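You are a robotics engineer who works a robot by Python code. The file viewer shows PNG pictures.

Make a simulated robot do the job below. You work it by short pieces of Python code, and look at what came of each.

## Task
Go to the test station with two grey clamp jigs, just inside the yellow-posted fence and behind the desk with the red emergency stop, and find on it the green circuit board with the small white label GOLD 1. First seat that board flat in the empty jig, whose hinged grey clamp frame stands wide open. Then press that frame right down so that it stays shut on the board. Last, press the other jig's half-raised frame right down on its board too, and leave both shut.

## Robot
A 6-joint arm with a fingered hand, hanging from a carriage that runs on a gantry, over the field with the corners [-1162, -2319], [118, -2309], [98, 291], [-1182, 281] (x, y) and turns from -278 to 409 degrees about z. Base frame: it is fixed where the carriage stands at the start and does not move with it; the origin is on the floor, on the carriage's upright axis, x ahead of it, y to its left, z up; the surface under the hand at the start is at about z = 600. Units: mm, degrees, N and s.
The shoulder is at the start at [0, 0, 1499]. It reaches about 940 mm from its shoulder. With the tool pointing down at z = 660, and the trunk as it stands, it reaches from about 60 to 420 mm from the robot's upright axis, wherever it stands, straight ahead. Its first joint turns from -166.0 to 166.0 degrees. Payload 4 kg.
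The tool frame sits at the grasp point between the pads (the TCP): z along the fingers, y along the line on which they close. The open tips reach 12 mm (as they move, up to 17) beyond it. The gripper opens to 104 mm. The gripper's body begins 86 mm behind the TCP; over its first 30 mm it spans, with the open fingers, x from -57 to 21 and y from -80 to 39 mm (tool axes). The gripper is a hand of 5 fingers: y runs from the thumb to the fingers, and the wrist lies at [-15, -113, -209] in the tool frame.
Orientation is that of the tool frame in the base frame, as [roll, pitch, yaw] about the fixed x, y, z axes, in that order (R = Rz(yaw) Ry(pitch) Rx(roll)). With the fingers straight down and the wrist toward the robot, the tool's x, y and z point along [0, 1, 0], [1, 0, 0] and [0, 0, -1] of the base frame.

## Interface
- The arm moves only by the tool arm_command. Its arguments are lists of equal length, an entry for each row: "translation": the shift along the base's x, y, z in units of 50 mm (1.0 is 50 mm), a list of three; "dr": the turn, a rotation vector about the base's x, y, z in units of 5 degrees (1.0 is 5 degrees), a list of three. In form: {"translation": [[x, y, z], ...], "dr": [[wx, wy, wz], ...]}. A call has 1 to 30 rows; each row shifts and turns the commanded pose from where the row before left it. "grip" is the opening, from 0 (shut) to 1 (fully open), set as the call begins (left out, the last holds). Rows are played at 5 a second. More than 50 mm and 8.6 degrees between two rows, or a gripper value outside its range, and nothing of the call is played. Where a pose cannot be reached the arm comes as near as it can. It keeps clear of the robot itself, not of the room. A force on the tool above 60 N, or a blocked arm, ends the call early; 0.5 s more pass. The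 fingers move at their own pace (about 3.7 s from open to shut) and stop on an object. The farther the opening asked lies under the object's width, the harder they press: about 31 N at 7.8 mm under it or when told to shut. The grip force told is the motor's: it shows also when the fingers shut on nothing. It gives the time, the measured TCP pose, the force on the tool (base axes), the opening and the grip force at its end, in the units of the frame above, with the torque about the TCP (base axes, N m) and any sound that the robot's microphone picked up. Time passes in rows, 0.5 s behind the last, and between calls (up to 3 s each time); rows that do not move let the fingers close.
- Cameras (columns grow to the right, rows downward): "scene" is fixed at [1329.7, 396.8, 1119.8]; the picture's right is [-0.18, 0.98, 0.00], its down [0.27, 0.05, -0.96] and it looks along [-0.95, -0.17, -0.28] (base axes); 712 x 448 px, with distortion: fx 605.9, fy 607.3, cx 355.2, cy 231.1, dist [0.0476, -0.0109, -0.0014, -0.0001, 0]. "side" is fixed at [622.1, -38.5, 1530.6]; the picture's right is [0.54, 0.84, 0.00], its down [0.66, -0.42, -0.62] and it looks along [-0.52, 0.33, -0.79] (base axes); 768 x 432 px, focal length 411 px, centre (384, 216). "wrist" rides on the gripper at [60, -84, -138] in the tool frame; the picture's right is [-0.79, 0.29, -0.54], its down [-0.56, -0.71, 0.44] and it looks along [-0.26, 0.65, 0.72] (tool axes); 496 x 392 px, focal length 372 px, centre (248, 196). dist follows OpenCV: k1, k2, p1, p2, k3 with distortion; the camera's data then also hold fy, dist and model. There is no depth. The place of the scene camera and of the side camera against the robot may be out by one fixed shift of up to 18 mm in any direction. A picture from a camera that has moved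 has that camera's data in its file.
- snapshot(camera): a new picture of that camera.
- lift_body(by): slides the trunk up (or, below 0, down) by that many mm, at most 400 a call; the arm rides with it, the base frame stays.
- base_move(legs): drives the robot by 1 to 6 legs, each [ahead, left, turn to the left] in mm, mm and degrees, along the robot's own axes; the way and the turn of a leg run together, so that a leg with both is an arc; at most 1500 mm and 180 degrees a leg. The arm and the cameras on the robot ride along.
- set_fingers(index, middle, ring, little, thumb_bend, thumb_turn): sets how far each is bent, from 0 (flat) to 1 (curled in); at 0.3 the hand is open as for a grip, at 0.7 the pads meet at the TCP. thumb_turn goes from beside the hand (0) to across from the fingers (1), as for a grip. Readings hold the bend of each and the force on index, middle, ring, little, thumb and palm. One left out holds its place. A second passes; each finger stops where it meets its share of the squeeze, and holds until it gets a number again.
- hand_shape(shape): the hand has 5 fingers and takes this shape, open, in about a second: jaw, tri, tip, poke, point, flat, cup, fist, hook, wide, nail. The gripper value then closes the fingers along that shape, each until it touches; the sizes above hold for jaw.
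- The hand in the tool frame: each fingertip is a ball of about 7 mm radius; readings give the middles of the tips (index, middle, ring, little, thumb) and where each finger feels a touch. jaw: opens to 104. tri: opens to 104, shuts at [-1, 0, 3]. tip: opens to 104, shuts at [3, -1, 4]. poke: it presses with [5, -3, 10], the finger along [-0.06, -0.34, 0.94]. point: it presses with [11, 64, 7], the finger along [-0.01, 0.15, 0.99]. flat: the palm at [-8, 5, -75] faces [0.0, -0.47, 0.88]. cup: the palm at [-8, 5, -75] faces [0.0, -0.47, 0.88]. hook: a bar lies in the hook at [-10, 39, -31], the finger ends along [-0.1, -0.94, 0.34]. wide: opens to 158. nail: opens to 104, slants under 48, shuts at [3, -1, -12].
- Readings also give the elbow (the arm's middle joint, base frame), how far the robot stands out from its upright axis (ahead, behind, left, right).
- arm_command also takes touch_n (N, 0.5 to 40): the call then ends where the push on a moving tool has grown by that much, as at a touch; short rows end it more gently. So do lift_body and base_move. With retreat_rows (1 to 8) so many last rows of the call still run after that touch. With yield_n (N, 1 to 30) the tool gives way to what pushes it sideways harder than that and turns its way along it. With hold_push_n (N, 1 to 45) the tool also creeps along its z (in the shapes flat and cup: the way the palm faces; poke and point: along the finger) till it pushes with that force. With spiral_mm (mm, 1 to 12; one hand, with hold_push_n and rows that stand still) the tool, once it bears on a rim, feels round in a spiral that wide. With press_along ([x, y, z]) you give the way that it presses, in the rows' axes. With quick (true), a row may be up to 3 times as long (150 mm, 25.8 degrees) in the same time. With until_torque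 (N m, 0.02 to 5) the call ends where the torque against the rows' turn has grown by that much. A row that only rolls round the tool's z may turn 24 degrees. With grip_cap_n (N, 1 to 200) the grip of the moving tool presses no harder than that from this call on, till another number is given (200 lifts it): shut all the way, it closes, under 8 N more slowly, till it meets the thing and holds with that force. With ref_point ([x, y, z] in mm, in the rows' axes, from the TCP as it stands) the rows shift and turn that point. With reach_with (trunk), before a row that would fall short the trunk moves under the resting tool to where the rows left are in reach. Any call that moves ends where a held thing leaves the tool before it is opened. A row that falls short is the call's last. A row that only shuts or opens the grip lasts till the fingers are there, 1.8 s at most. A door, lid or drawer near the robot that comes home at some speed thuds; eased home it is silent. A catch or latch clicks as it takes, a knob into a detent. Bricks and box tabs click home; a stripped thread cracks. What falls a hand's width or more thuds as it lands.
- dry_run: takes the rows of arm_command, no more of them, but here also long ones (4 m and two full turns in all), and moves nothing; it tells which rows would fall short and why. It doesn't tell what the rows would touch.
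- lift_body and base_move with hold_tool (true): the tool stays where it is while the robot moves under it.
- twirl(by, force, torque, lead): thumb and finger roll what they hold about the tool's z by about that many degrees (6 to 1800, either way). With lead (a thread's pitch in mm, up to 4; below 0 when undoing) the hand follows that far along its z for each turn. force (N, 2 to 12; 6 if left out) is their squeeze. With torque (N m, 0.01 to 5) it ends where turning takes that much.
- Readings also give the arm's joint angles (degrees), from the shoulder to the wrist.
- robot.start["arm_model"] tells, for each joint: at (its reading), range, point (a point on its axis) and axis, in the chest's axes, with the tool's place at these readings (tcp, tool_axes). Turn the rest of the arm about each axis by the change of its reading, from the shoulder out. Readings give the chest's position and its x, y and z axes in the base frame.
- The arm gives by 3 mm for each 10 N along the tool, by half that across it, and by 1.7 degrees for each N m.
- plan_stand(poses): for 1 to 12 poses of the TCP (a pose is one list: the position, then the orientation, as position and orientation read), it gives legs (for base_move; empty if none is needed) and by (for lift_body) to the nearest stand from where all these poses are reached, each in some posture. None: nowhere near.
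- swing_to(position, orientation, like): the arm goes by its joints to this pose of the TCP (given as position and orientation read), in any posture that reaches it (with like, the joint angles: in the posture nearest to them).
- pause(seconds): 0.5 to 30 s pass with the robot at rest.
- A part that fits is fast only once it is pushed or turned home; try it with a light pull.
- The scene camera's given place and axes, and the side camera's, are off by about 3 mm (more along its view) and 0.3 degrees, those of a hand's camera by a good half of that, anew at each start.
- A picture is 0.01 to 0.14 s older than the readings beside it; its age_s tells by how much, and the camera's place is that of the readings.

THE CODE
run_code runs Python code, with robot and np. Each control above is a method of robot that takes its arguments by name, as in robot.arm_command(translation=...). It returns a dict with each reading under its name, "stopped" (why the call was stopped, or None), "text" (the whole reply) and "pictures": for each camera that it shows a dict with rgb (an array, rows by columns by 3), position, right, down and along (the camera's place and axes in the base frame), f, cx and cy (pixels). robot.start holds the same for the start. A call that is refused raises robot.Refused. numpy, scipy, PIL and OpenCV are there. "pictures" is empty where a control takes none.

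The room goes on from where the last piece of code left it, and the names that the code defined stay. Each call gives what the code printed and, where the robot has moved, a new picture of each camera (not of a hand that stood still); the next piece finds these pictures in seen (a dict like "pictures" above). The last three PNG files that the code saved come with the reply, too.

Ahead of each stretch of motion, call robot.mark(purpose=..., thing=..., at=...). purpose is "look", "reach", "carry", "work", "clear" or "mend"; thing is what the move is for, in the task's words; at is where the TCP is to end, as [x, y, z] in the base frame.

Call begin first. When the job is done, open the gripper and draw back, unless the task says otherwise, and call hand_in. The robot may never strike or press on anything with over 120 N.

Request:
begin()

```text
The code runs in /workdir/runs/start0.
t: 0.0
position: [450.4, 312.2, 1024.9]
orientation: [179.9, 0.0, 90.1]
contact_force: [0.4, 1.5, -0.7]
wrist_torque: [-0.02, 0.0, -0.02]
grip_width: 103.9
grip_force: 0.1
shape: jaw
bend: [0.3, 0.3, 0.3, 0.3, 0.3, 0.98]
finger forces: [0.0, 0.0, 0.0, 0.0, 0.0, 0.0]
fingertips: [[11.1, 58.5, 3.0], [-9.9, 58.6, 3.9], [-31.1, 58.9, 0.1], [-55.2, 56.0, -18.5], [-0.2, -58.5, 1.6]]
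joint angles: [-51.4, 24.9, 0.0, 87.2, 83.7, -61.8, -37.9]
elbow: [120.2, 150.5, 1174.9]
trunk travel left (down, up): [-449.0, 149.0]
robot x, y, heading: [1.5, -2.2, 0.1]
stands out: [526.0, 100.0, 401.0, 100.0]
chest position: [1.0, -1.0, 1498.6]
chest axes: [[1.0, 0.0, 0.0], [0.0, 1.0, 0.0], [0.0, 0.0, 1.0]]
at 0 s; pictures: scene, wrist, side
```

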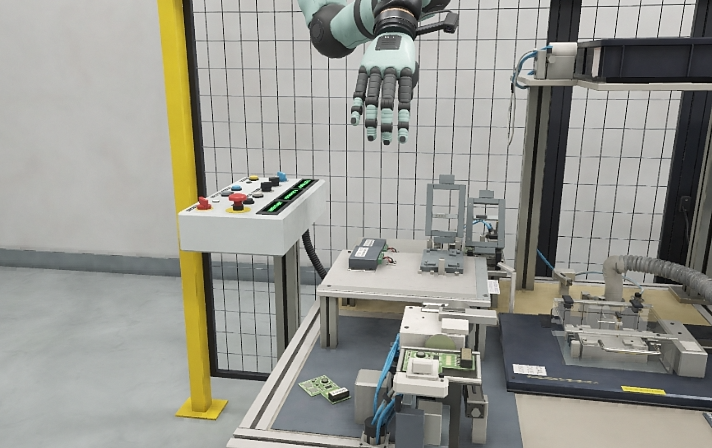

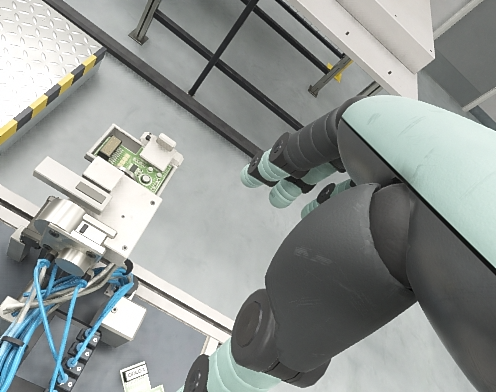

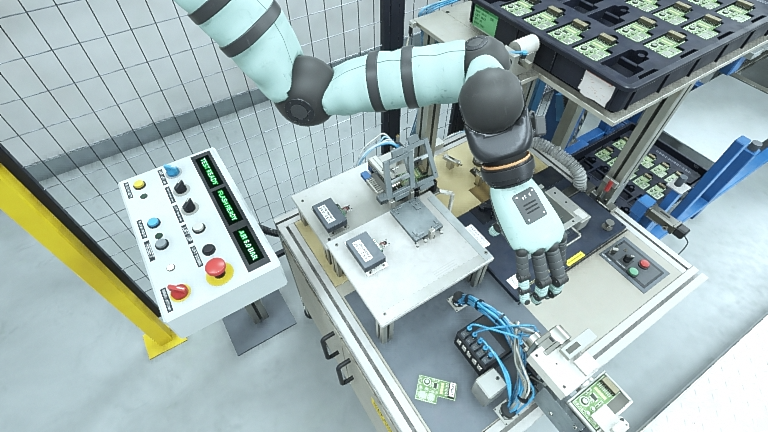

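```python
from PIL import Image
import cv2
print(robot.start.keys())
print(robot.start['arm_model'])
P=robot.start['pictures']
for k,v in P.items():
    print(k,{a:b for a,b in v.items() if a!='rgb'})
def crop(p,box,s,name):
    im=Image.fromarray(p['rgb'] if isinstance(p,dict) else p).crop(box)
    im=im.resize((int(im.width*s),int(im.height*s)),Image.BICUBIC); im.save(name)
crop(P['scene'],(260,150,540,448),4,'a.png')
crop(P['side'],(280,110,520,330),5,'b.png')
crop(P['side'],(380,330,500,432),8,'c.png')
```

```text
dict_keys(['stopped', 'text', 't', 'position', 'orientation', 'contact_force', 'wrist_torque', 'grip_width', 'grip_force', 'shape', 'bend', 'finger forces', 'fingertips', 'joint angles', 'elbow', 'trunk travel left (down, up)', 'robot x, y, heading', 'stands out', 'chest position', 'chest axes', 'pictures', 'arm_model'])
{'at': [-51.41, 24.86, 0.0, 87.17, 83.66, -61.79, -37.9], 'range': [[-164.0, 164.0], [-66.0, 124.0], [0.0, 0.0], [2.0, 147.0], [-84.0, 84.0], [-115.0, 115.0], [-172.0, 172.0]], 'point': [[0.0, 0.0, 102.8], [0.0, 0.0, 0.0], [29.6, 37.1, -102.3], [119.8, 150.1, -325.3], [270.8, 339.3, -267.8], [336.5, 297.1, -264.6], [378.7, 297.3, -320.4]], 'axis': [[0.0, 0.0, -1.0], [0.7816, -0.6238, 0.0], [0.0, 0.0, 0.0], [0.7816, -0.6238, 0.0], [0.234, 0.2932, -0.927], [-0.4883, -0.789, -0.3728], [0.6036, 0.0031, -0.7972]], 'slides': [False, False, False, False, False, False, False], 'tcp': [450.4, 312.9, -473.5], 'tool_axes': [[-0.0019, 1.0, 0.0025], [1.0, 0.0019, 0.0023], [0.0023, 0.0025, -1.0]]}
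scene {'position': array([1329.7,  396.8, 1119.8]), 'right': array([-0.1814,  0.9834,  0.    ]), 'down': array([ 0.2705,  0.0499, -0.9614]), 'along': array([-0.9455, -0.1744, -0.275 ]), 'f': 605.9, 'cx': 355.2, 'cy': 231.1, 'fy': 607.3, 'dist': array([ 0.0476, -0.0109, -0.0014, -0.0001,  0.    ]), 'model': 'radial', 'age_s': 0.078}
wrist {'position': array([ 367.8,  372.4, 1165.6]), 'right': array([ 0.2892, -0.7893,  0.5416]), 'down': array([-0.703 , -0.5591, -0.4394]), 'along': array([ 0.6497, -0.2536, -0.7167]), 'f': 371.5, 'cx': 248.0, 'cy': 196.0, 'age_s': 0.041}
side {'position': array([ 622.1,  -38.5, 1530.6]), 'right': array([0.5372, 0.8435, 0.    ]), 'down': array([ 0.6639, -0.4228, -0.6168]), 'along': array([-0.5202,  0.3313, -0.7871]), 'f': 411.1, 'cx': 384.0, 'cy': 216.0, 'age_s': 0.082}
at 0 s; pictures: a.png, b.png, c.png
```

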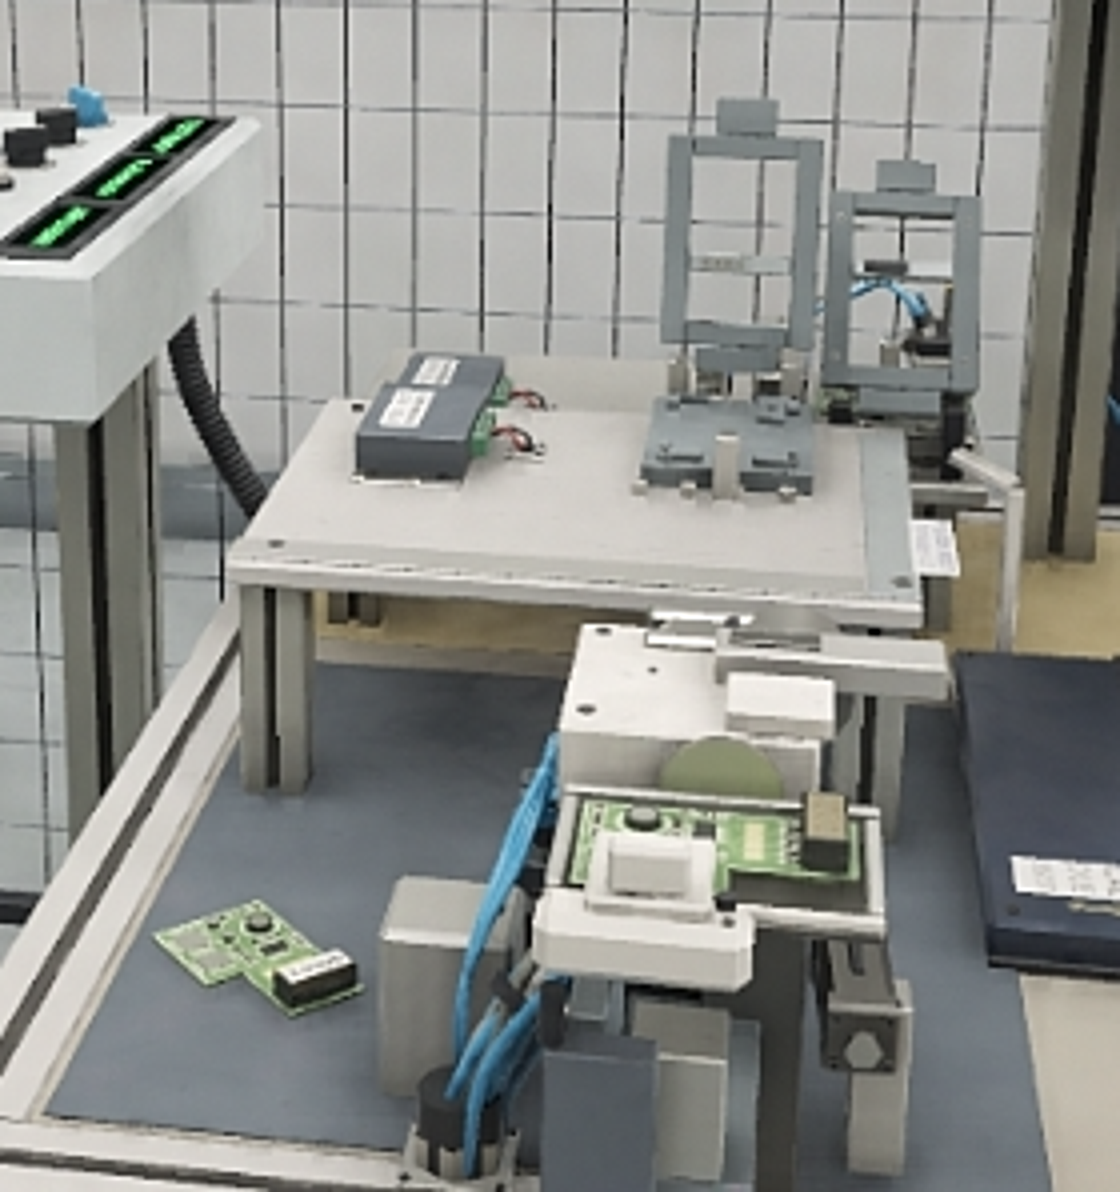

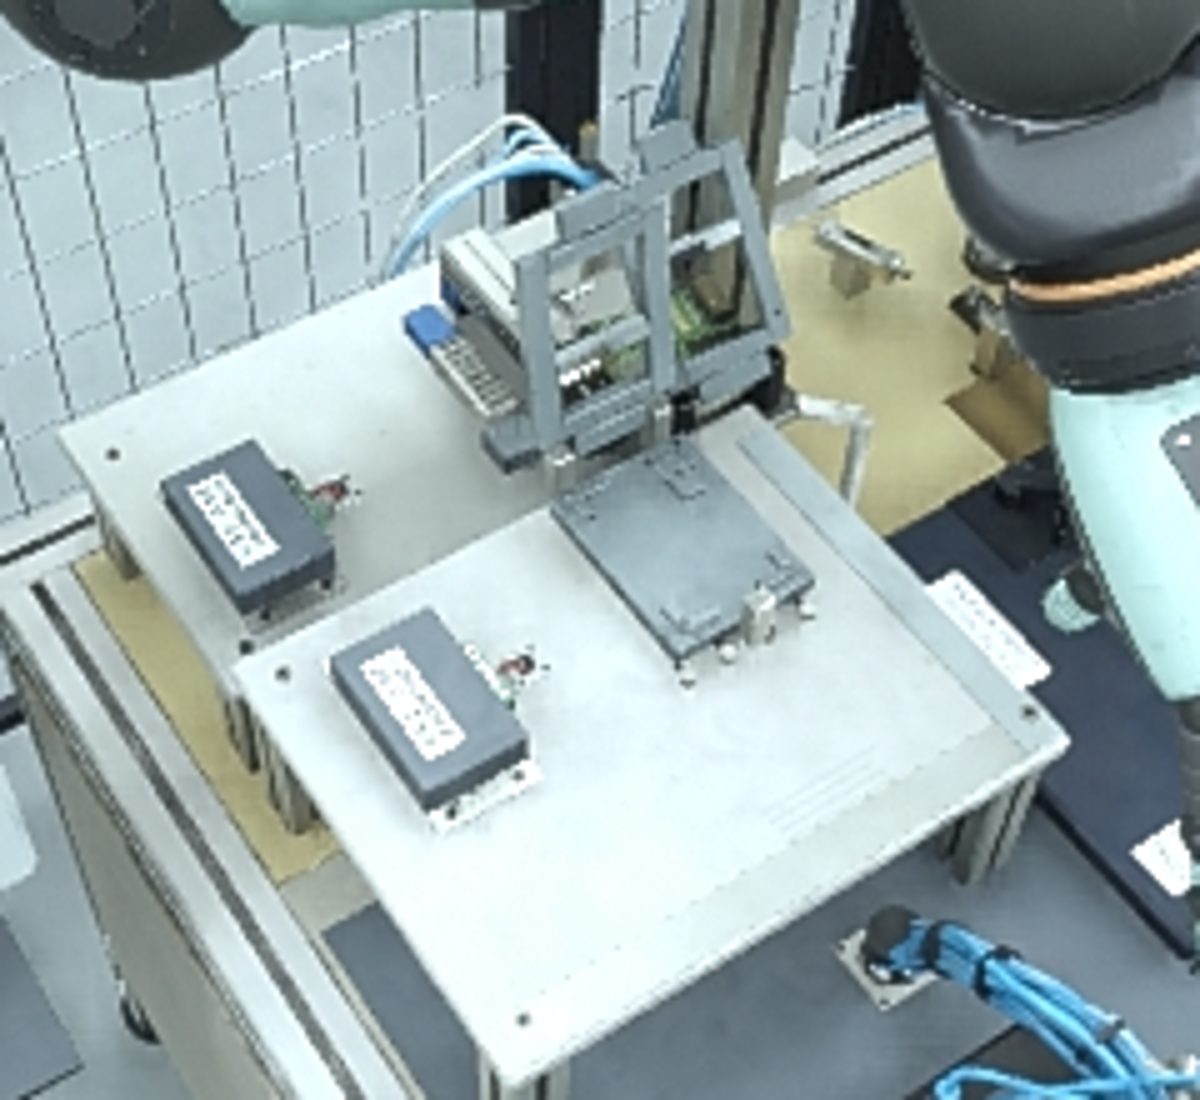

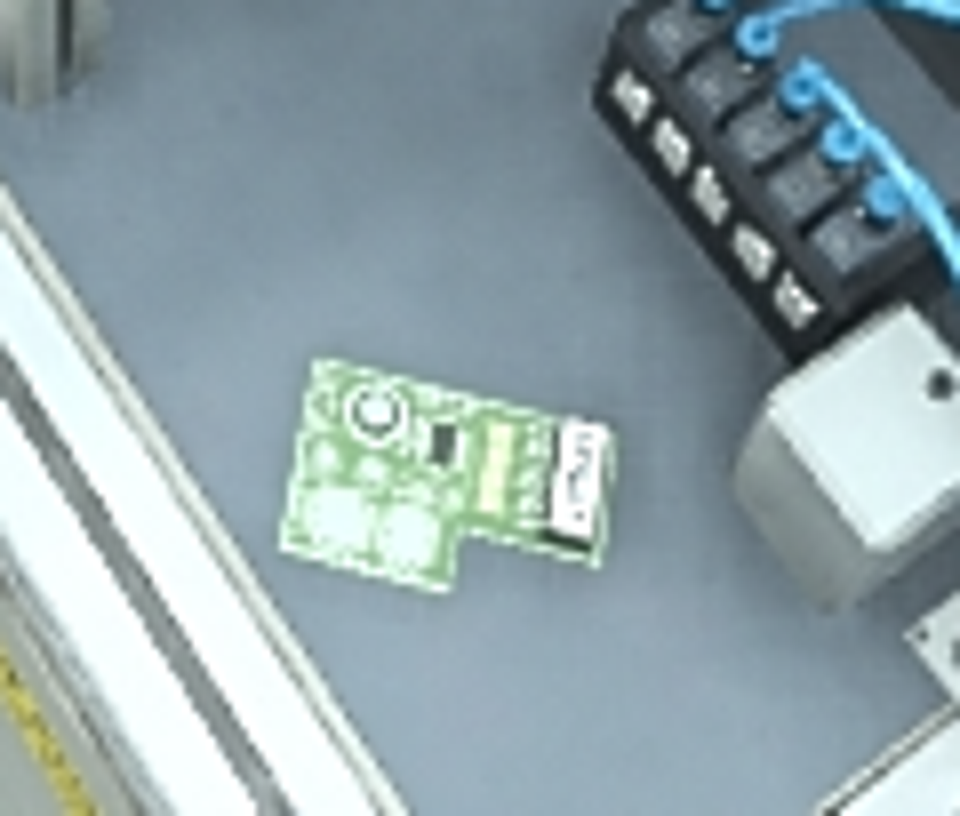

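```python
def snap(cam,n=1):
    ims=[]
    for i in range(n):
        r=robot.snapshot(camera=cam); p=r['pictures'][cam]; ims.append(p['rgb'].astype(float))
    p=dict(p); p['rgb']=np.clip(np.mean(ims,0),0,255).round().astype(np.uint8); return p
def ray(p,uv):
    u,v=uv
    if 'dist' in p:
        K=np.array([[p['f'],0,p['cx']],[0,p['fy'],p['cy']],[0,0,1]])
        x,y=cv2.undistortPoints(np.array([[[u,v]]],float),K,np.array(p['dist']))[0,0]
    else: x,y=(u-p['cx'])/p['f'],(v-p['cy'])/p['f']
    d=x*np.array(p['right'])+y*np.array(p['down'])+np.array(p['along'])
    return np.array(p['position'],float),d/np.linalg.norm(d)
def proj(p,X):
    d=np.array(X,float)-p['position']; z=d@p['along']; x=d@p['right']/z; y=d@p['down']/z
    if 'dist' in p:
        k1,k2,p1,p2,k3=p['dist']; r=x*x+y*y; s=1+k1*r+k2*r*r+k3*r**3
        x,y=x*s+2*p1*x*y+p2*(r+2*x*x), y*s+p1*(r+2*y*y)+2*p2*x*y
    return np.stack([p['f']*x+p['cx'],p.get('fy',p['f'])*y+p['cy']],-1)
def tri(*obs):
    A=np.zeros((3,3));b=np.zeros(3);R=[]
    for p,uv in obs:
        o,d=ray(p,uv);M=np.eye(3)-np.outer(d,d);A+=M;b+=M@o;R.append((o,M))
    X=np.linalg.solve(A,b)
    return X.round(1),[round(float(np.linalg.norm(M@(X-o))),1) for o,M in R]
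def onz(p,uv,z):
    o,d=ray(p,uv); return (o+d*(z-o[2])/d[2]).round(1)
from PIL import ImageDraw
def gcrop(p,box,s,name,step=10,pts=None):
    im=Image.fromarray(p['rgb']).crop(box)
    im=im.resize((int(im.width*s),int(im.height*s)),Image.LANCZOS)
    d=ImageDraw.Draw(im)
    for u in range((box[0]//step+1)*step,box[2],step):
        x=(u-box[0])*s; d.line([x,0,x,8],fill='red'); d.text((x+2,8),str(u),fill='red')
    for v in range((box[1]//step+1)*step,box[3],step):
        y=(v-box[1])*s; d.line([0,y,8,y],fill='red'); d.text((10,y-4),str(v),fill='red')
    if pts is not None:
        for X in pts:
            u,v=proj(p,X); x=(u-box[0])*s;y=(v-box[1])*s; d.ellipse([x-3,y-3,x+3,y+3],outline='magenta')
    im.save(name)
S0=snap('scene',6);D0=snap('side',6);W0=snap('wrist',3)
gcrop(W0,(90,330,220,392),8,'a.png')
gcrop(S0,(405,165,525,290),9,'b.png')
gcrop(D0,(355,125,455,255),9,'c.png')
```

```text
at 0 s; pictures: a.png, b.png, c.png
```

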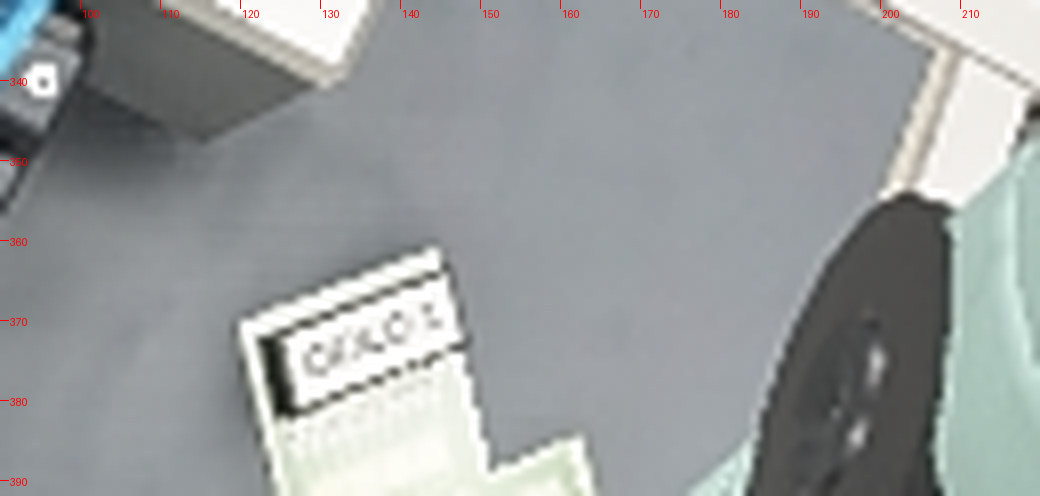

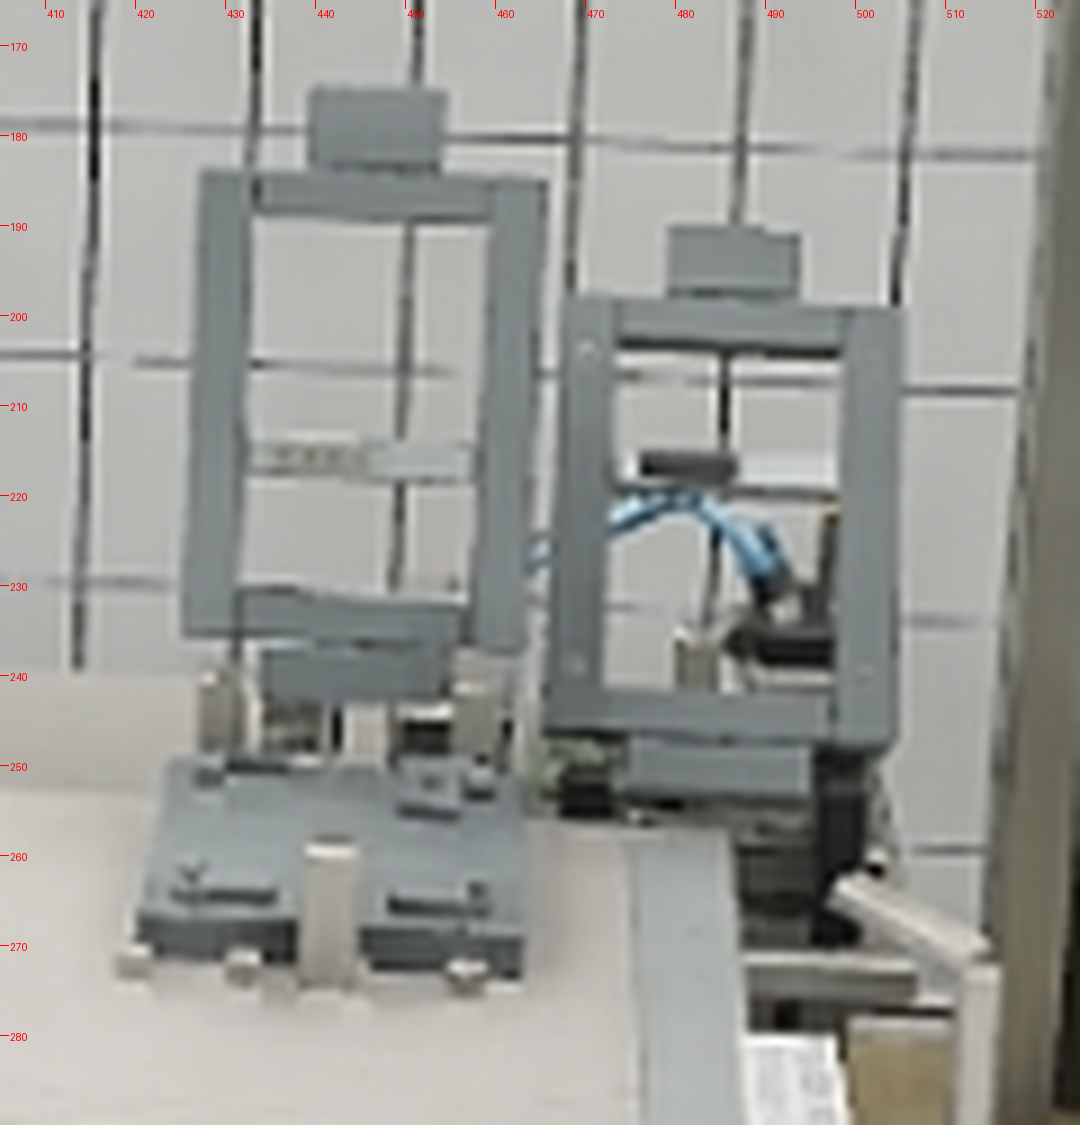

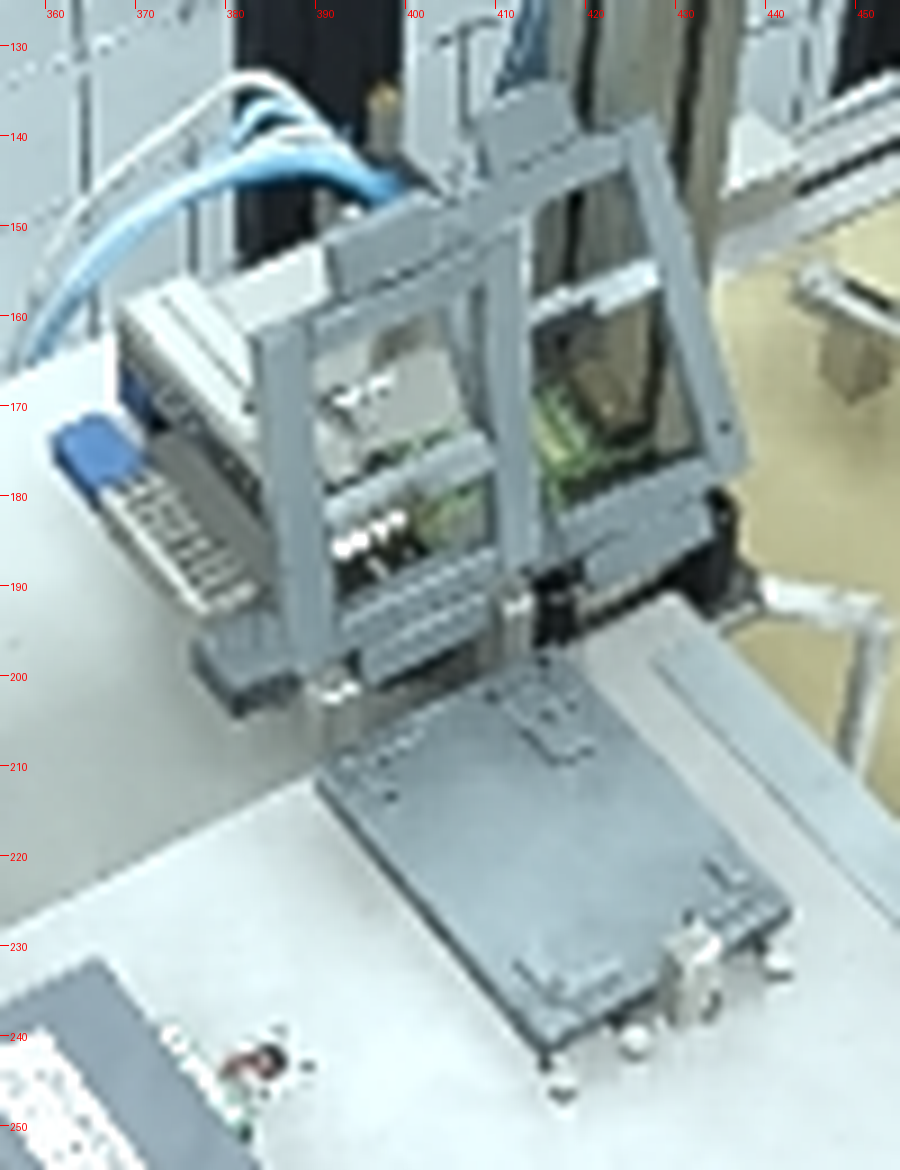

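```python
def b(x,y): return (405+x/9,165+y/9)
def c(x,y): return (355+x/9,125+y/9)
for n,s,d in [('base front L',b(137,912),c(545,1048)),('base front R',b(524,936),c(792,908)),('base back L',b(168,760),c(314,775)),
 ('latch top',b(330,850),c(695,940)),('frame1 top L',b(200,172),c(252,335)),('frame1 top R',b(548,180),c(520,225)),('tab1 L',b(310,88),c(326,243)),('tab1 R',b(446,90),c(425,196)),
 ('hinge L',b(218,678),c(335,688)),('hinge R',b(478,686),c(515,600)),
 ('tab2 L',b(668,228),c(472,115)),('tab2 R',b(800,232),c(556,80)),('frame2 top R',b(902,308),c(648,118)),('frame2 bot R',b(894,745),c(748,465)),
 ]:
    print(n,tri((S0,s),(D0,d)))
gcrop(S0,(290,365,360,412),14,'a.png',5)
gcrop(D0,(405,365,470,412),14,'b.png',5)
gcrop(W0,(20,110,200,290),6,'c.png',10)
```

```text
base front L (array([196.3, 319.8, 726.1]), [2.1, 2.1])
base front R (array([194.3, 403.1, 725.4]), [2.2, 2.2])
base back L (array([ 86.7, 318.4, 726.5]), [2.2, 2.2])
latch top (array([200.4, 362.4, 745.3]), [3.8, 3.8])
frame1 top L (array([ 49.4, 320.6, 862.3]), [4.3, 4.3])
frame1 top R (array([ 53.7, 401.1, 863.9]), [3.7, 3.7])
tab1 L (array([ 48. , 344.5, 882.3]), [3.0, 3.0])
tab1 R (array([ 46.9, 375.7, 882.4]), [2.6, 2.6])
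hinge L (array([ 77.4, 330.2, 745.5]), [3.6, 3.6])
hinge R (array([ 78.2, 390.6, 746.9]), [3.1, 3.1])
tab2 L (array([ -9.9, 430.7, 840.3]), [3.9, 3.9])
tab2 R (array([-11.2, 461.2, 839.4]), [2.6, 2.6])
frame2 top R (array([  1.9, 485.4, 824.1]), [2.2, 2.2])
frame2 bot R (array([ 61.5, 487.2, 732.6]), [2.9, 2.9])
at 0 s; pictures: a.png, b.png, c.png
```

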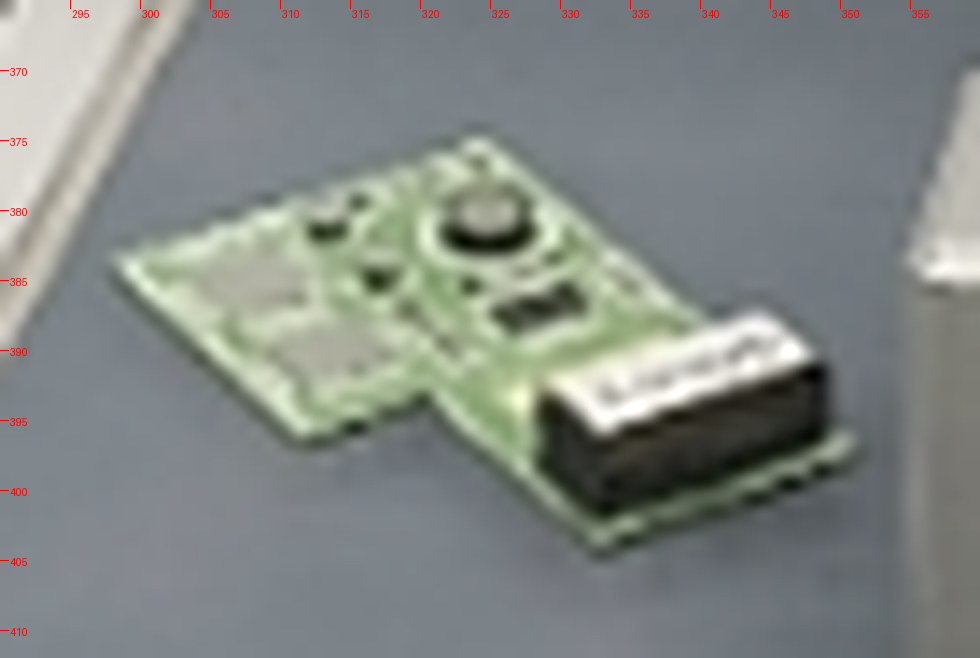

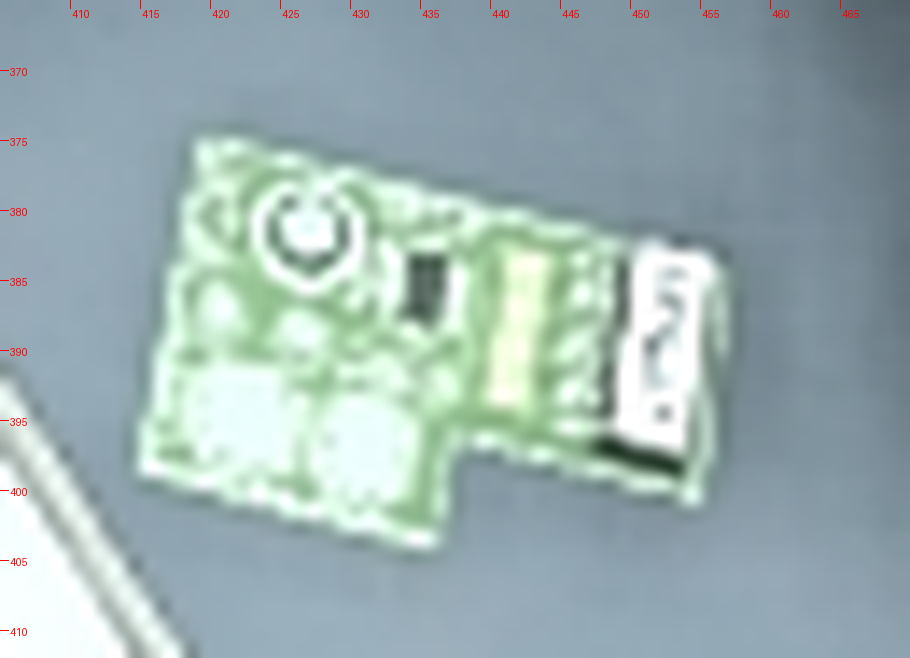

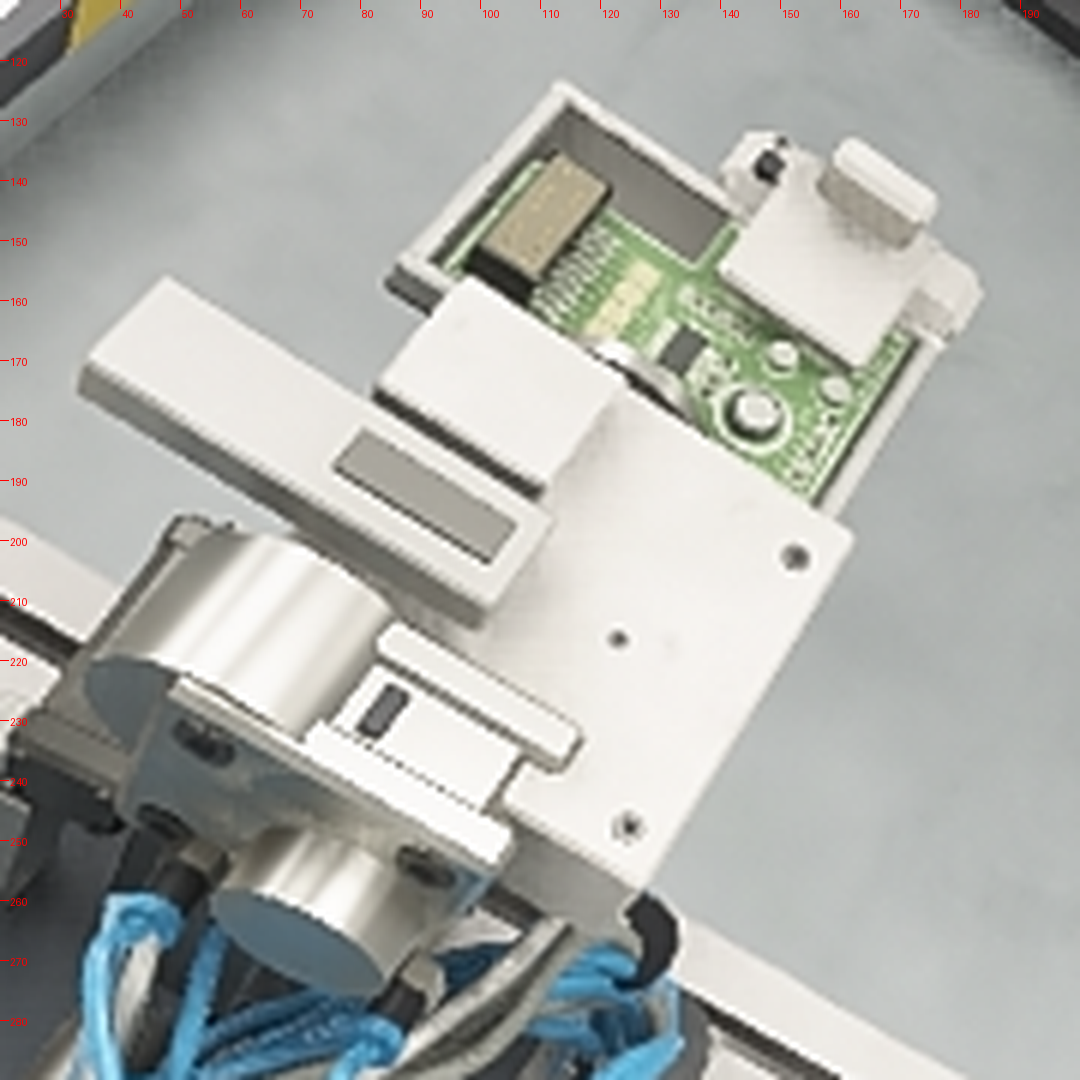

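```python
def sa(x,y): return (290+x/14,365+y/14)
def da(x,y): return (405+x/14,365+y/14)
def wa(x,y): return (90+x/8,330+y/8)
def wc(x,y): return (20+x/6,110+y/6)
def s4(x,y): return (260+x/4,150+y/4)
L=[('A wide/straight',sa(478,136),da(196,136),None),('B wide/notchside',sa(108,262),da(137,472),None),('C',sa(300,440),da(438,550),wa(582,435)),('D inner',sa(428,393),da(455,440),wa(490,474)),
('E',sa(598,547),da(703,507),wa(438,246)),('F',sa(858,440),da(732,262),wa(238,320)),
('con top E in',sa(545,385),da(612,440),wa(464,345)),('con top E out',sa(598,432),da(686,456),wa(445,272)),('con top F out',sa(828,358),da(710,255),wa(280,335)),('con top F in',sa(765,315),da(632,243),wa(298,412))]
for n,s,d,w in L:
    print(n,tri((S0,s),(D0,d)), *([tri((S0,s),(W0,w)),tri((D0,d),(W0,w))] if w else []))
gcrop(S0,(385,295,505,400),9,'a.png',10)
gcrop(D0,(510,315,640,432),8,'b.png',10)
```

```text
A wide/straight (array([424.8, 177.6, 600. ]), [1.7, 1.7])
B wide/notchside (array([460.7, 141.1, 599.5]), [1.8, 1.8])
C (array([494.1, 173.2, 599.2]), [1.7, 1.7]) (array([490.3, 175.6, 594.3]), [5.4, 5.4]) (array([491.5, 178.1, 585.1]), [0.1, 0.1])
D inner (array([482.8, 185.1, 599.7]), [1.4, 1.4]) (array([478.1, 188.2, 594.5]), [5.8, 5.8]) (array([479.7, 190.5, 582.6]), [0.1, 0.1])
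E (array([510.7, 211.2, 599.6]), [1.2, 1.2]) (array([506.8, 214.8, 595.1]), [5.8, 5.8]) (array([508.6, 217.2, 582.7]), [0.6, 0.6])
F (array([485.4, 236.4, 601. ]), [1.8, 1.8]) (array([481.6, 240.7, 596.4]), [6.9, 6.9]) (array([482.8, 244.2, 582.8]), [1.0, 1.0])
con top E in (array([497.3, 202.3, 611.1]), [1.4, 1.4]) (array([492.1, 205.5, 605.7]), [5.9, 5.9]) (array([494.2, 208.2, 593.4]), [0.1, 0.1])
con top E out (array([505.1, 210.3, 610.7]), [1.5, 1.5]) (array([501. , 214. , 605.9]), [6.3, 6.3]) (array([502.8, 216.8, 593.4]), [0.6, 0.6])
con top F out (array([483.8, 232.1, 609.8]), [1.3, 1.3]) (array([480.5, 236.1, 605.9]), [5.9, 5.9]) (array([481.6, 238.7, 593.4]), [0.9, 0.9])
con top F in (array([475.9, 223.2, 609.7]), [1.2, 1.2]) (array([471.5, 227. , 605.1]), [6.0, 6.0]) (array([473. , 229.7, 592. ]), [0.5, 0.5])
at 0 s; pictures: a.png, b.png
```

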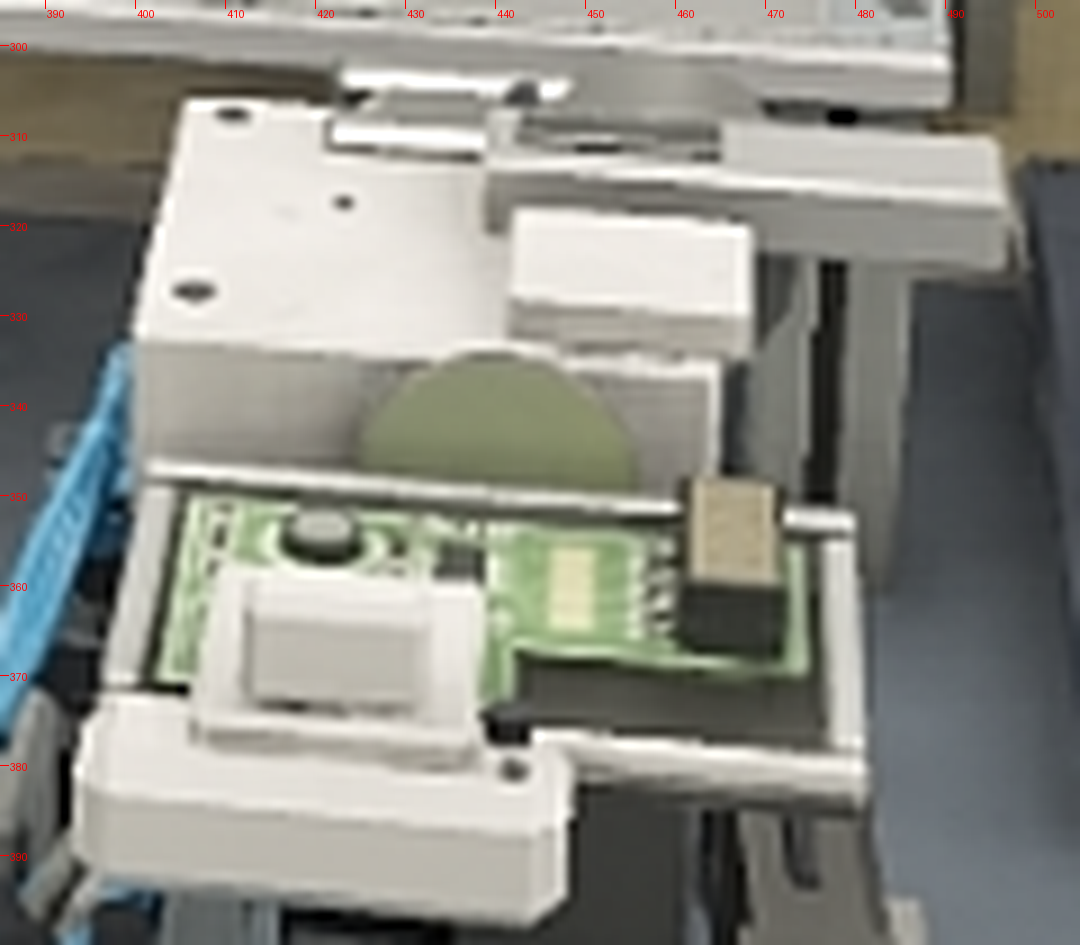

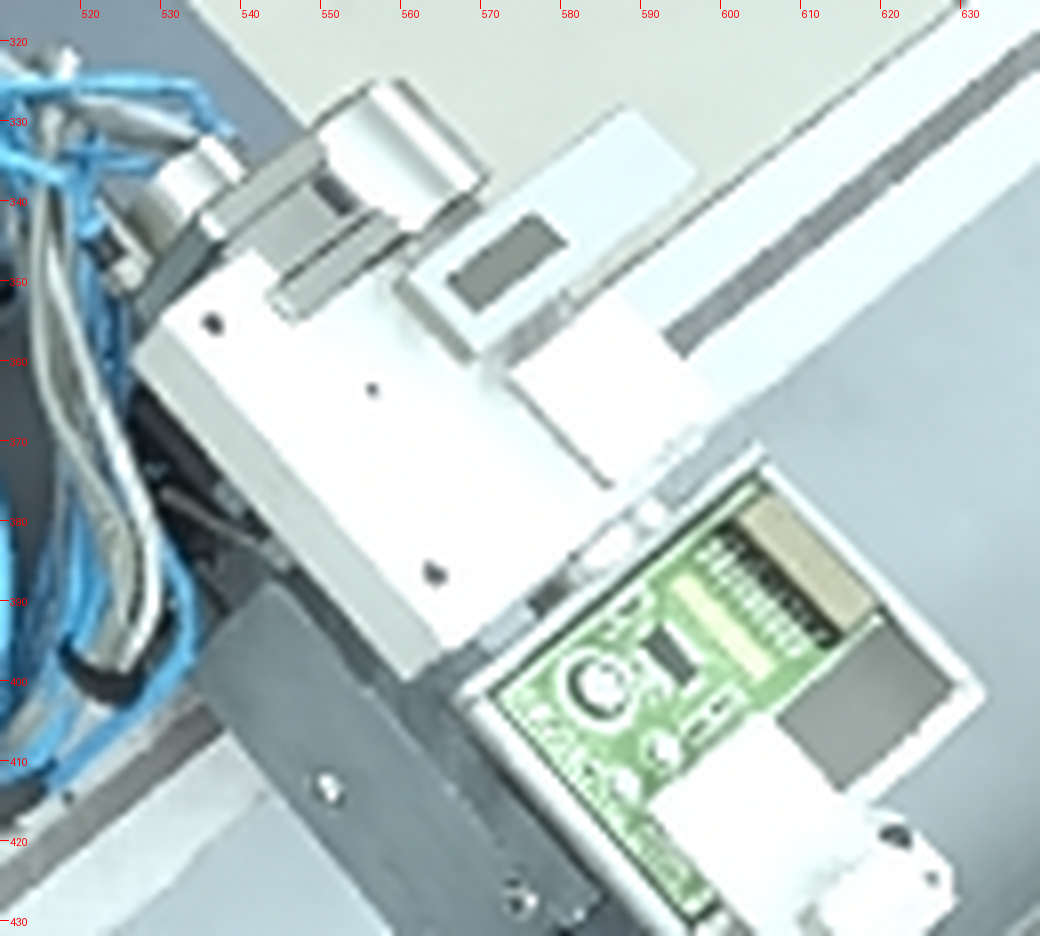

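```python
from scipy.spatial.transform import Rotation as Rot
from scipy.optimize import least_squares
np.set_printoptions(suppress=True,precision=2,linewidth=160)
def RR(o): return Rot.from_euler('xyz',o,degrees=True).as_matrix()
st=robot.start
R=RR(st['orientation']); tips=np.array(st['fingertips'])@R.T+st['position']
print(tips)
gcrop(S0,(335,85,425,155),11,'a.png',5,tips)
gcrop(D0,(480,210,580,315),9,'b.png',5,tips)
gcrop(W0,(170,130,370,392),4,'c.png',10,tips)
def s9(x,y): return (385+x/9,295+y/9)
def d8(x,y): return (510+x/8,315+y/8)
L2=[('h1',s9(232,114),d8(212,323),wc(628,826)),('h2',s9(344,202),d8(372,389),wc(618,639)),('h3',s9(194,291),d8(434,573),wc(795,557)),
('bar c1',s9(1005,198),d8(699,172),wc(165,276)),('bar c2',s9(995,141),d8(628,104),wc(83,362))]
for n,s,d,w in L2:
    print(n,tri((S0,s),(D0,d)), *([tri((S0,s),(W0,w)),tri((D0,d),(W0,w))] if w else []))
```

```text
[[ 508.89  323.4  1022.  ]
 [ 509.02  302.4  1021.1 ]
 [ 509.35  281.2  1024.9 ]
 [ 506.46  257.1  1043.5 ]
 [ 391.9   311.9  1023.2 ]]
h1 (array([551.2, 332.8, 788.4]), [1.7, 1.7]) (array([549.1, 338.1, 786.1]), [6.9, 6.9]) (array([551.1, 342.6, 776.4]), [2.4, 2.4])
h2 (array([581.1, 352.2, 788.5]), [1.6, 1.6]) (array([579.2, 357.7, 786.5]), [7.0, 7.0]) (array([581.7, 362.5, 777. ]), [2.8, 2.8])
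h3 (array([616.1, 333.6, 788.7]), [1.7, 1.7]) (array([615.2, 338.8, 786.7]), [6.8, 6.8]) (array([617.3, 343.1, 778.5]), [2.9, 2.9])
bar c1 (array([587.2, 446.4, 799.8]), [1.9, 1.9]) (array([584. , 452.9, 799.1]), [7.9, 7.9]) (array([588.1, 460.3, 788.5]), [3.9, 3.9])
bar c2 (array([567.3, 445.7, 800. ]), [1.7, 1.7]) (array([562.4, 452.4, 798.7]), [8.0, 8.0]) (array([567.5, 460.9, 785.6]), [3.4, 3.4])
at 0 s; pictures: a.png, b.png, c.png
```

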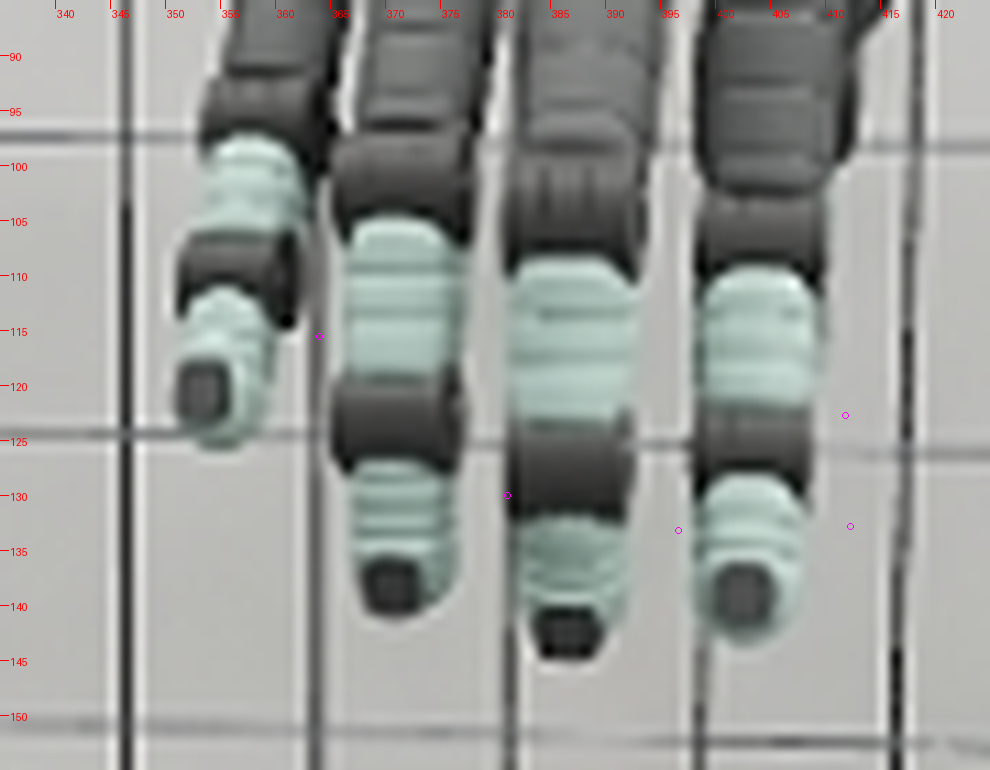

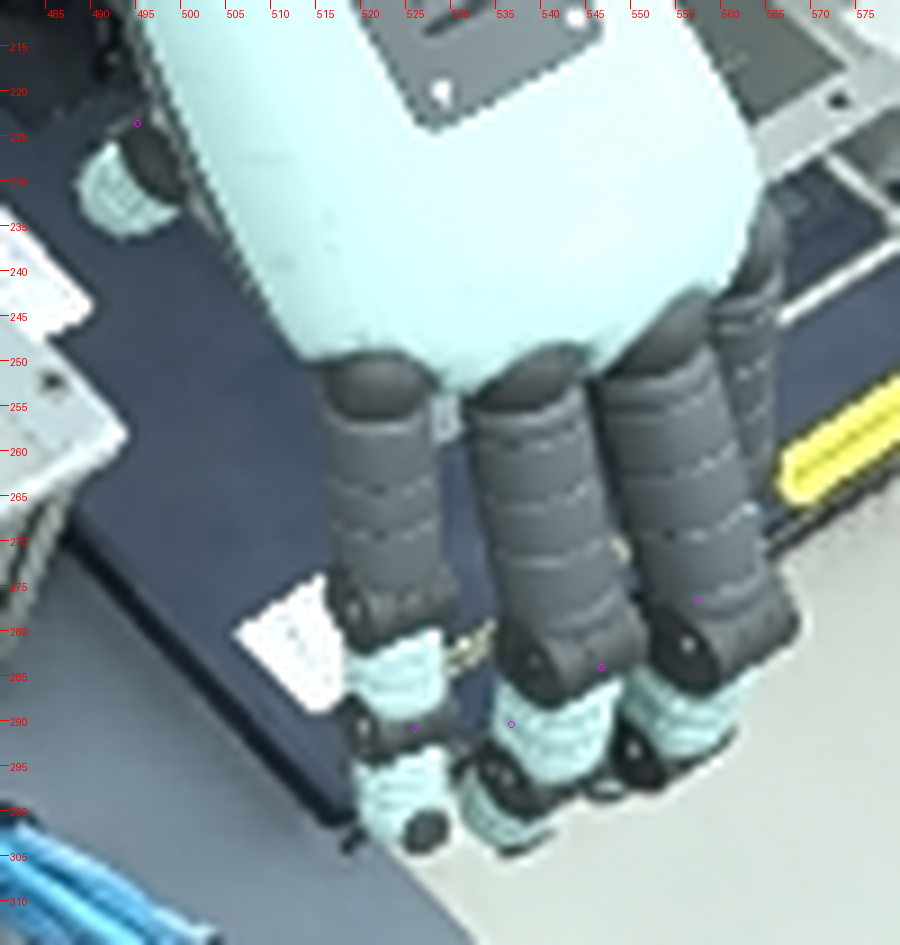

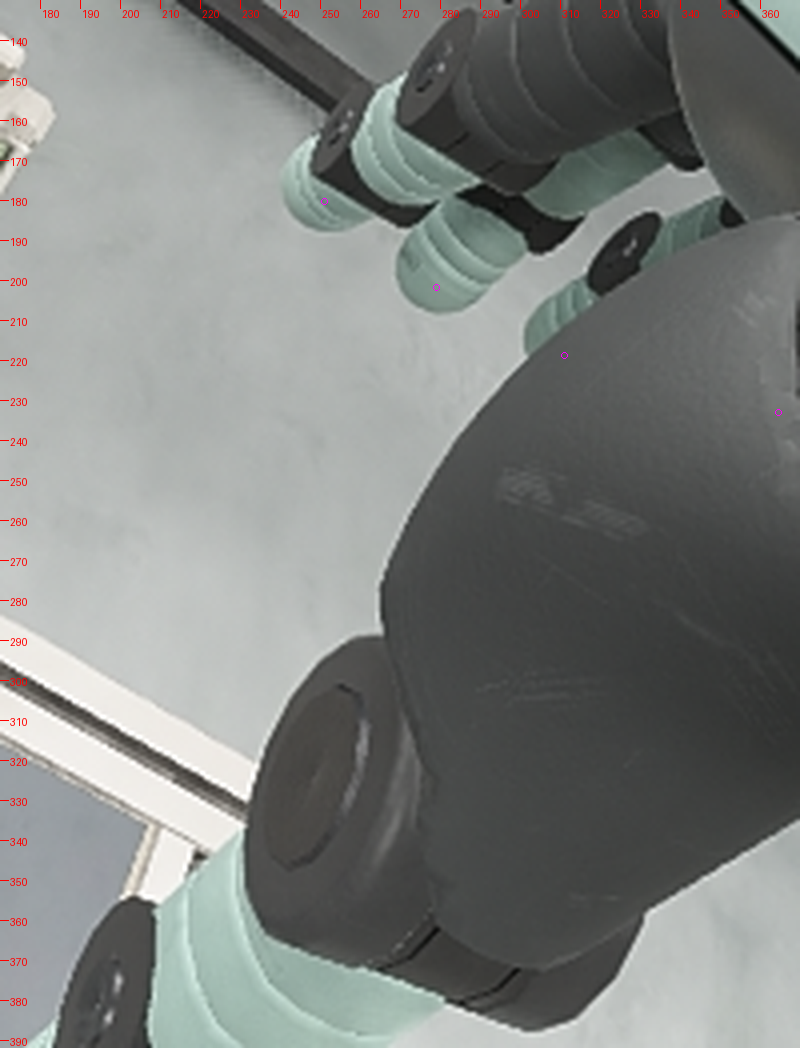

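```python
def adj(p,dp,dr):
    q=dict(p); Rm=Rot.from_rotvec(np.radians(dr)).as_matrix()
    q['position']=np.array(p['position'])+dp
    for k in('right','down','along'): q[k]=Rm@np.array(p[k])
    return q
L3=[('base front L',b(137,912),c(545,1048),None),('base front R',b(524,936),c(792,908),None),('base back L',b(168,760),c(314,775),None),
 ('latch top',b(330,850),c(695,940),None),('frame1 top L',b(200,172),c(252,335),None),('tab1 L',b(310,88),c(326,243),None),('tab1 R',b(446,90),c(425,196),None),
 ('hinge L',b(218,678),c(335,688),None),('hinge R',b(478,686),c(515,600),None),
 ('tab2 L',b(668,228),c(472,115),None),('tab2 R',b(800,232),c(556,80),None),('frame2 top R',b(902,308),c(648,118),None),('frame2 bot R',b(894,745),c(748,465),None)]
ALL=L+L2+L3
X0=np.array([tri((S0,s),(D0,d))[0] for n,s,d,w in ALL])
known=[('S',tips[0],(402.8,138.5)),('S',tips[1],(386.8,139)),('S',tips[2],(371.5,135.8)),('S',tips[3],(355.2,121.3)),('D',tips[4],(494,230.5)),('D',tips[3],(524.5,299)),('D',tips[2],(536,299))]
def res(x):
    S=adj(S0,x[0:3]+x[3:6],x[6:9]);D=adj(D0,x[0:3]+x[9:12],x[12:15]);W=adj(W0,x[15:18],x[18:21]);X=x[21:].reshape(-1,3)
    r=[x[0:3]/10,x[3:6]/2.5,x[6:9]/.25,x[9:12]/2.5,x[12:15]/.25,x[15:18]/1.5,x[18:21]/.17]
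    for (n,s,d,w),Xi in zip(ALL,X):
        r+=[(proj(S,Xi)-s)/.5,(proj(D,Xi)-d)/.5]
        if w: r.append((proj(W,Xi)-w)/.5)
    for k,Xi,uv in known: r.append((proj(S if k=='S' else D,Xi)-uv)/1.2)
    return np.concatenate(r)
sol=least_squares(res,np.r_[np.zeros(21),X0.ravel()]);x=sol.x
print(x[:21].reshape(-1,3),sol.cost)
cS=(x[0:3]+x[3:6],x[6:9]);cD=(x[0:3]+x[9:12],x[12:15])
S=adj(S0,*cS);D=adj(D0,*cD)
PT={}
for (n,*_),Xi in zip(ALL,x[21:].reshape(-1,3)): print(n,Xi); PT[n]=Xi
am=robot.start['arm_model']
def fk(q):
    Rm=np.eye(3);t=np.zeros(3);pts=[]
    for i in range(7):
        p=np.array(am['point'][i]);a=np.array(am['axis'][i]);pts.append(Rm@p+t)
        if np.linalg.norm(a)<.1: continue
        Ri=Rot.from_rotvec(a/np.linalg.norm(a)*np.radians(q[i]-am['at'][i])).as_matrix()
        t=t+Rm@(p-Ri@p);Rm=Rm@Ri
    return Rm@np.array(am['tcp'])+t,Rm@np.array(am['tool_axes']).T,np.array(pts)
idx=[0,1,3,4,5,6];lo=np.array(am['range'])[idx,0];hi=np.array(am['range'])[idx,1]
def ik(p,Rt,chest,q0,head=0):
    H=RR([0,0,head]); pl=H.T@(np.array(p)-chest);Rl=H.T@Rt
    def f(v):
        q=np.zeros(7);q[idx]=v;a,Rm,_=fk(q)
        return np.r_[a-pl,300*Rot.from_matrix(Rm@Rl.T).as_rotvec()]
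    s=least_squares(f,np.clip(np.array(q0)[idx],lo+1e-3,hi-1e-3),bounds=(lo,hi))
    q=np.zeros(7);q[idx]=s.x
    return q,np.linalg.norm(s.fun),fk(q)[2]@H.T+chest
```

```text
[[-4.3   7.84  4.87]
 [ 0.68  1.33  1.06]
 [-0.06  0.1  -0.23]
 [-0.95 -0.84 -0.75]
 [ 0.11  0.1   0.09]
 [-0.44 -1.58 -0.97]
 [-0.1   0.04 -0.04]] 11.635879892888369
A wide/straight [416.87 187.57 605.35]
B wide/notchside [452.82 150.89 604.97]
C [486.25 182.61 604.65]
D inner [474.52 194.93 604.66]
E [502.66 221.   604.7 ]
F [477.76 246.83 606.01]
con top E in [488.39 212.08 615.51]
con top E out [496.94 220.36 615.5 ]
con top F out [476.62 242.07 615.53]
con top F in [468.   233.2  614.92]
h1 [543.63 343.08 793.48]
h2 [573.46 362.38 793.4 ]
h3 [608.5  343.67 793.51]
bar c1 [579.89 456.99 804.59]
bar c2 [559.   456.6  804.17]
base front L [187.39 330.67 731.11]
base front R [184.95 414.39 729.95]
base back L [ 77.25 329.54 731.51]
latch top [191.34 373.24 749.98]
frame1 top L [ 39.71 331.65 867.43]
tab1 L [ 38.19 355.82 887.43]
tab1 R [ 36.9  387.27 887.48]
hinge L [ 67.86 341.19 750.37]
hinge R [ 68.27 402.01 751.48]
tab2 L [-20.71 442.64 844.98]
tab2 R [-22.11 473.48 844.04]
frame2 top R [ -9.07 497.87 828.69]
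frame2 bot R [ 50.93 499.39 736.79]
at 0 s; pictures: none, as the robot has not moved
```

```python
gcrop(S,(160,0,712,448),2.4,'a.png',20)
gcrop(D,(100,0,720,432),2.3,'b.png',20)
gcrop(D,(400,280,580,432),7,'c.png',10)
```

```text
at 0 s; pictures: a.png, b.png, c.png
```

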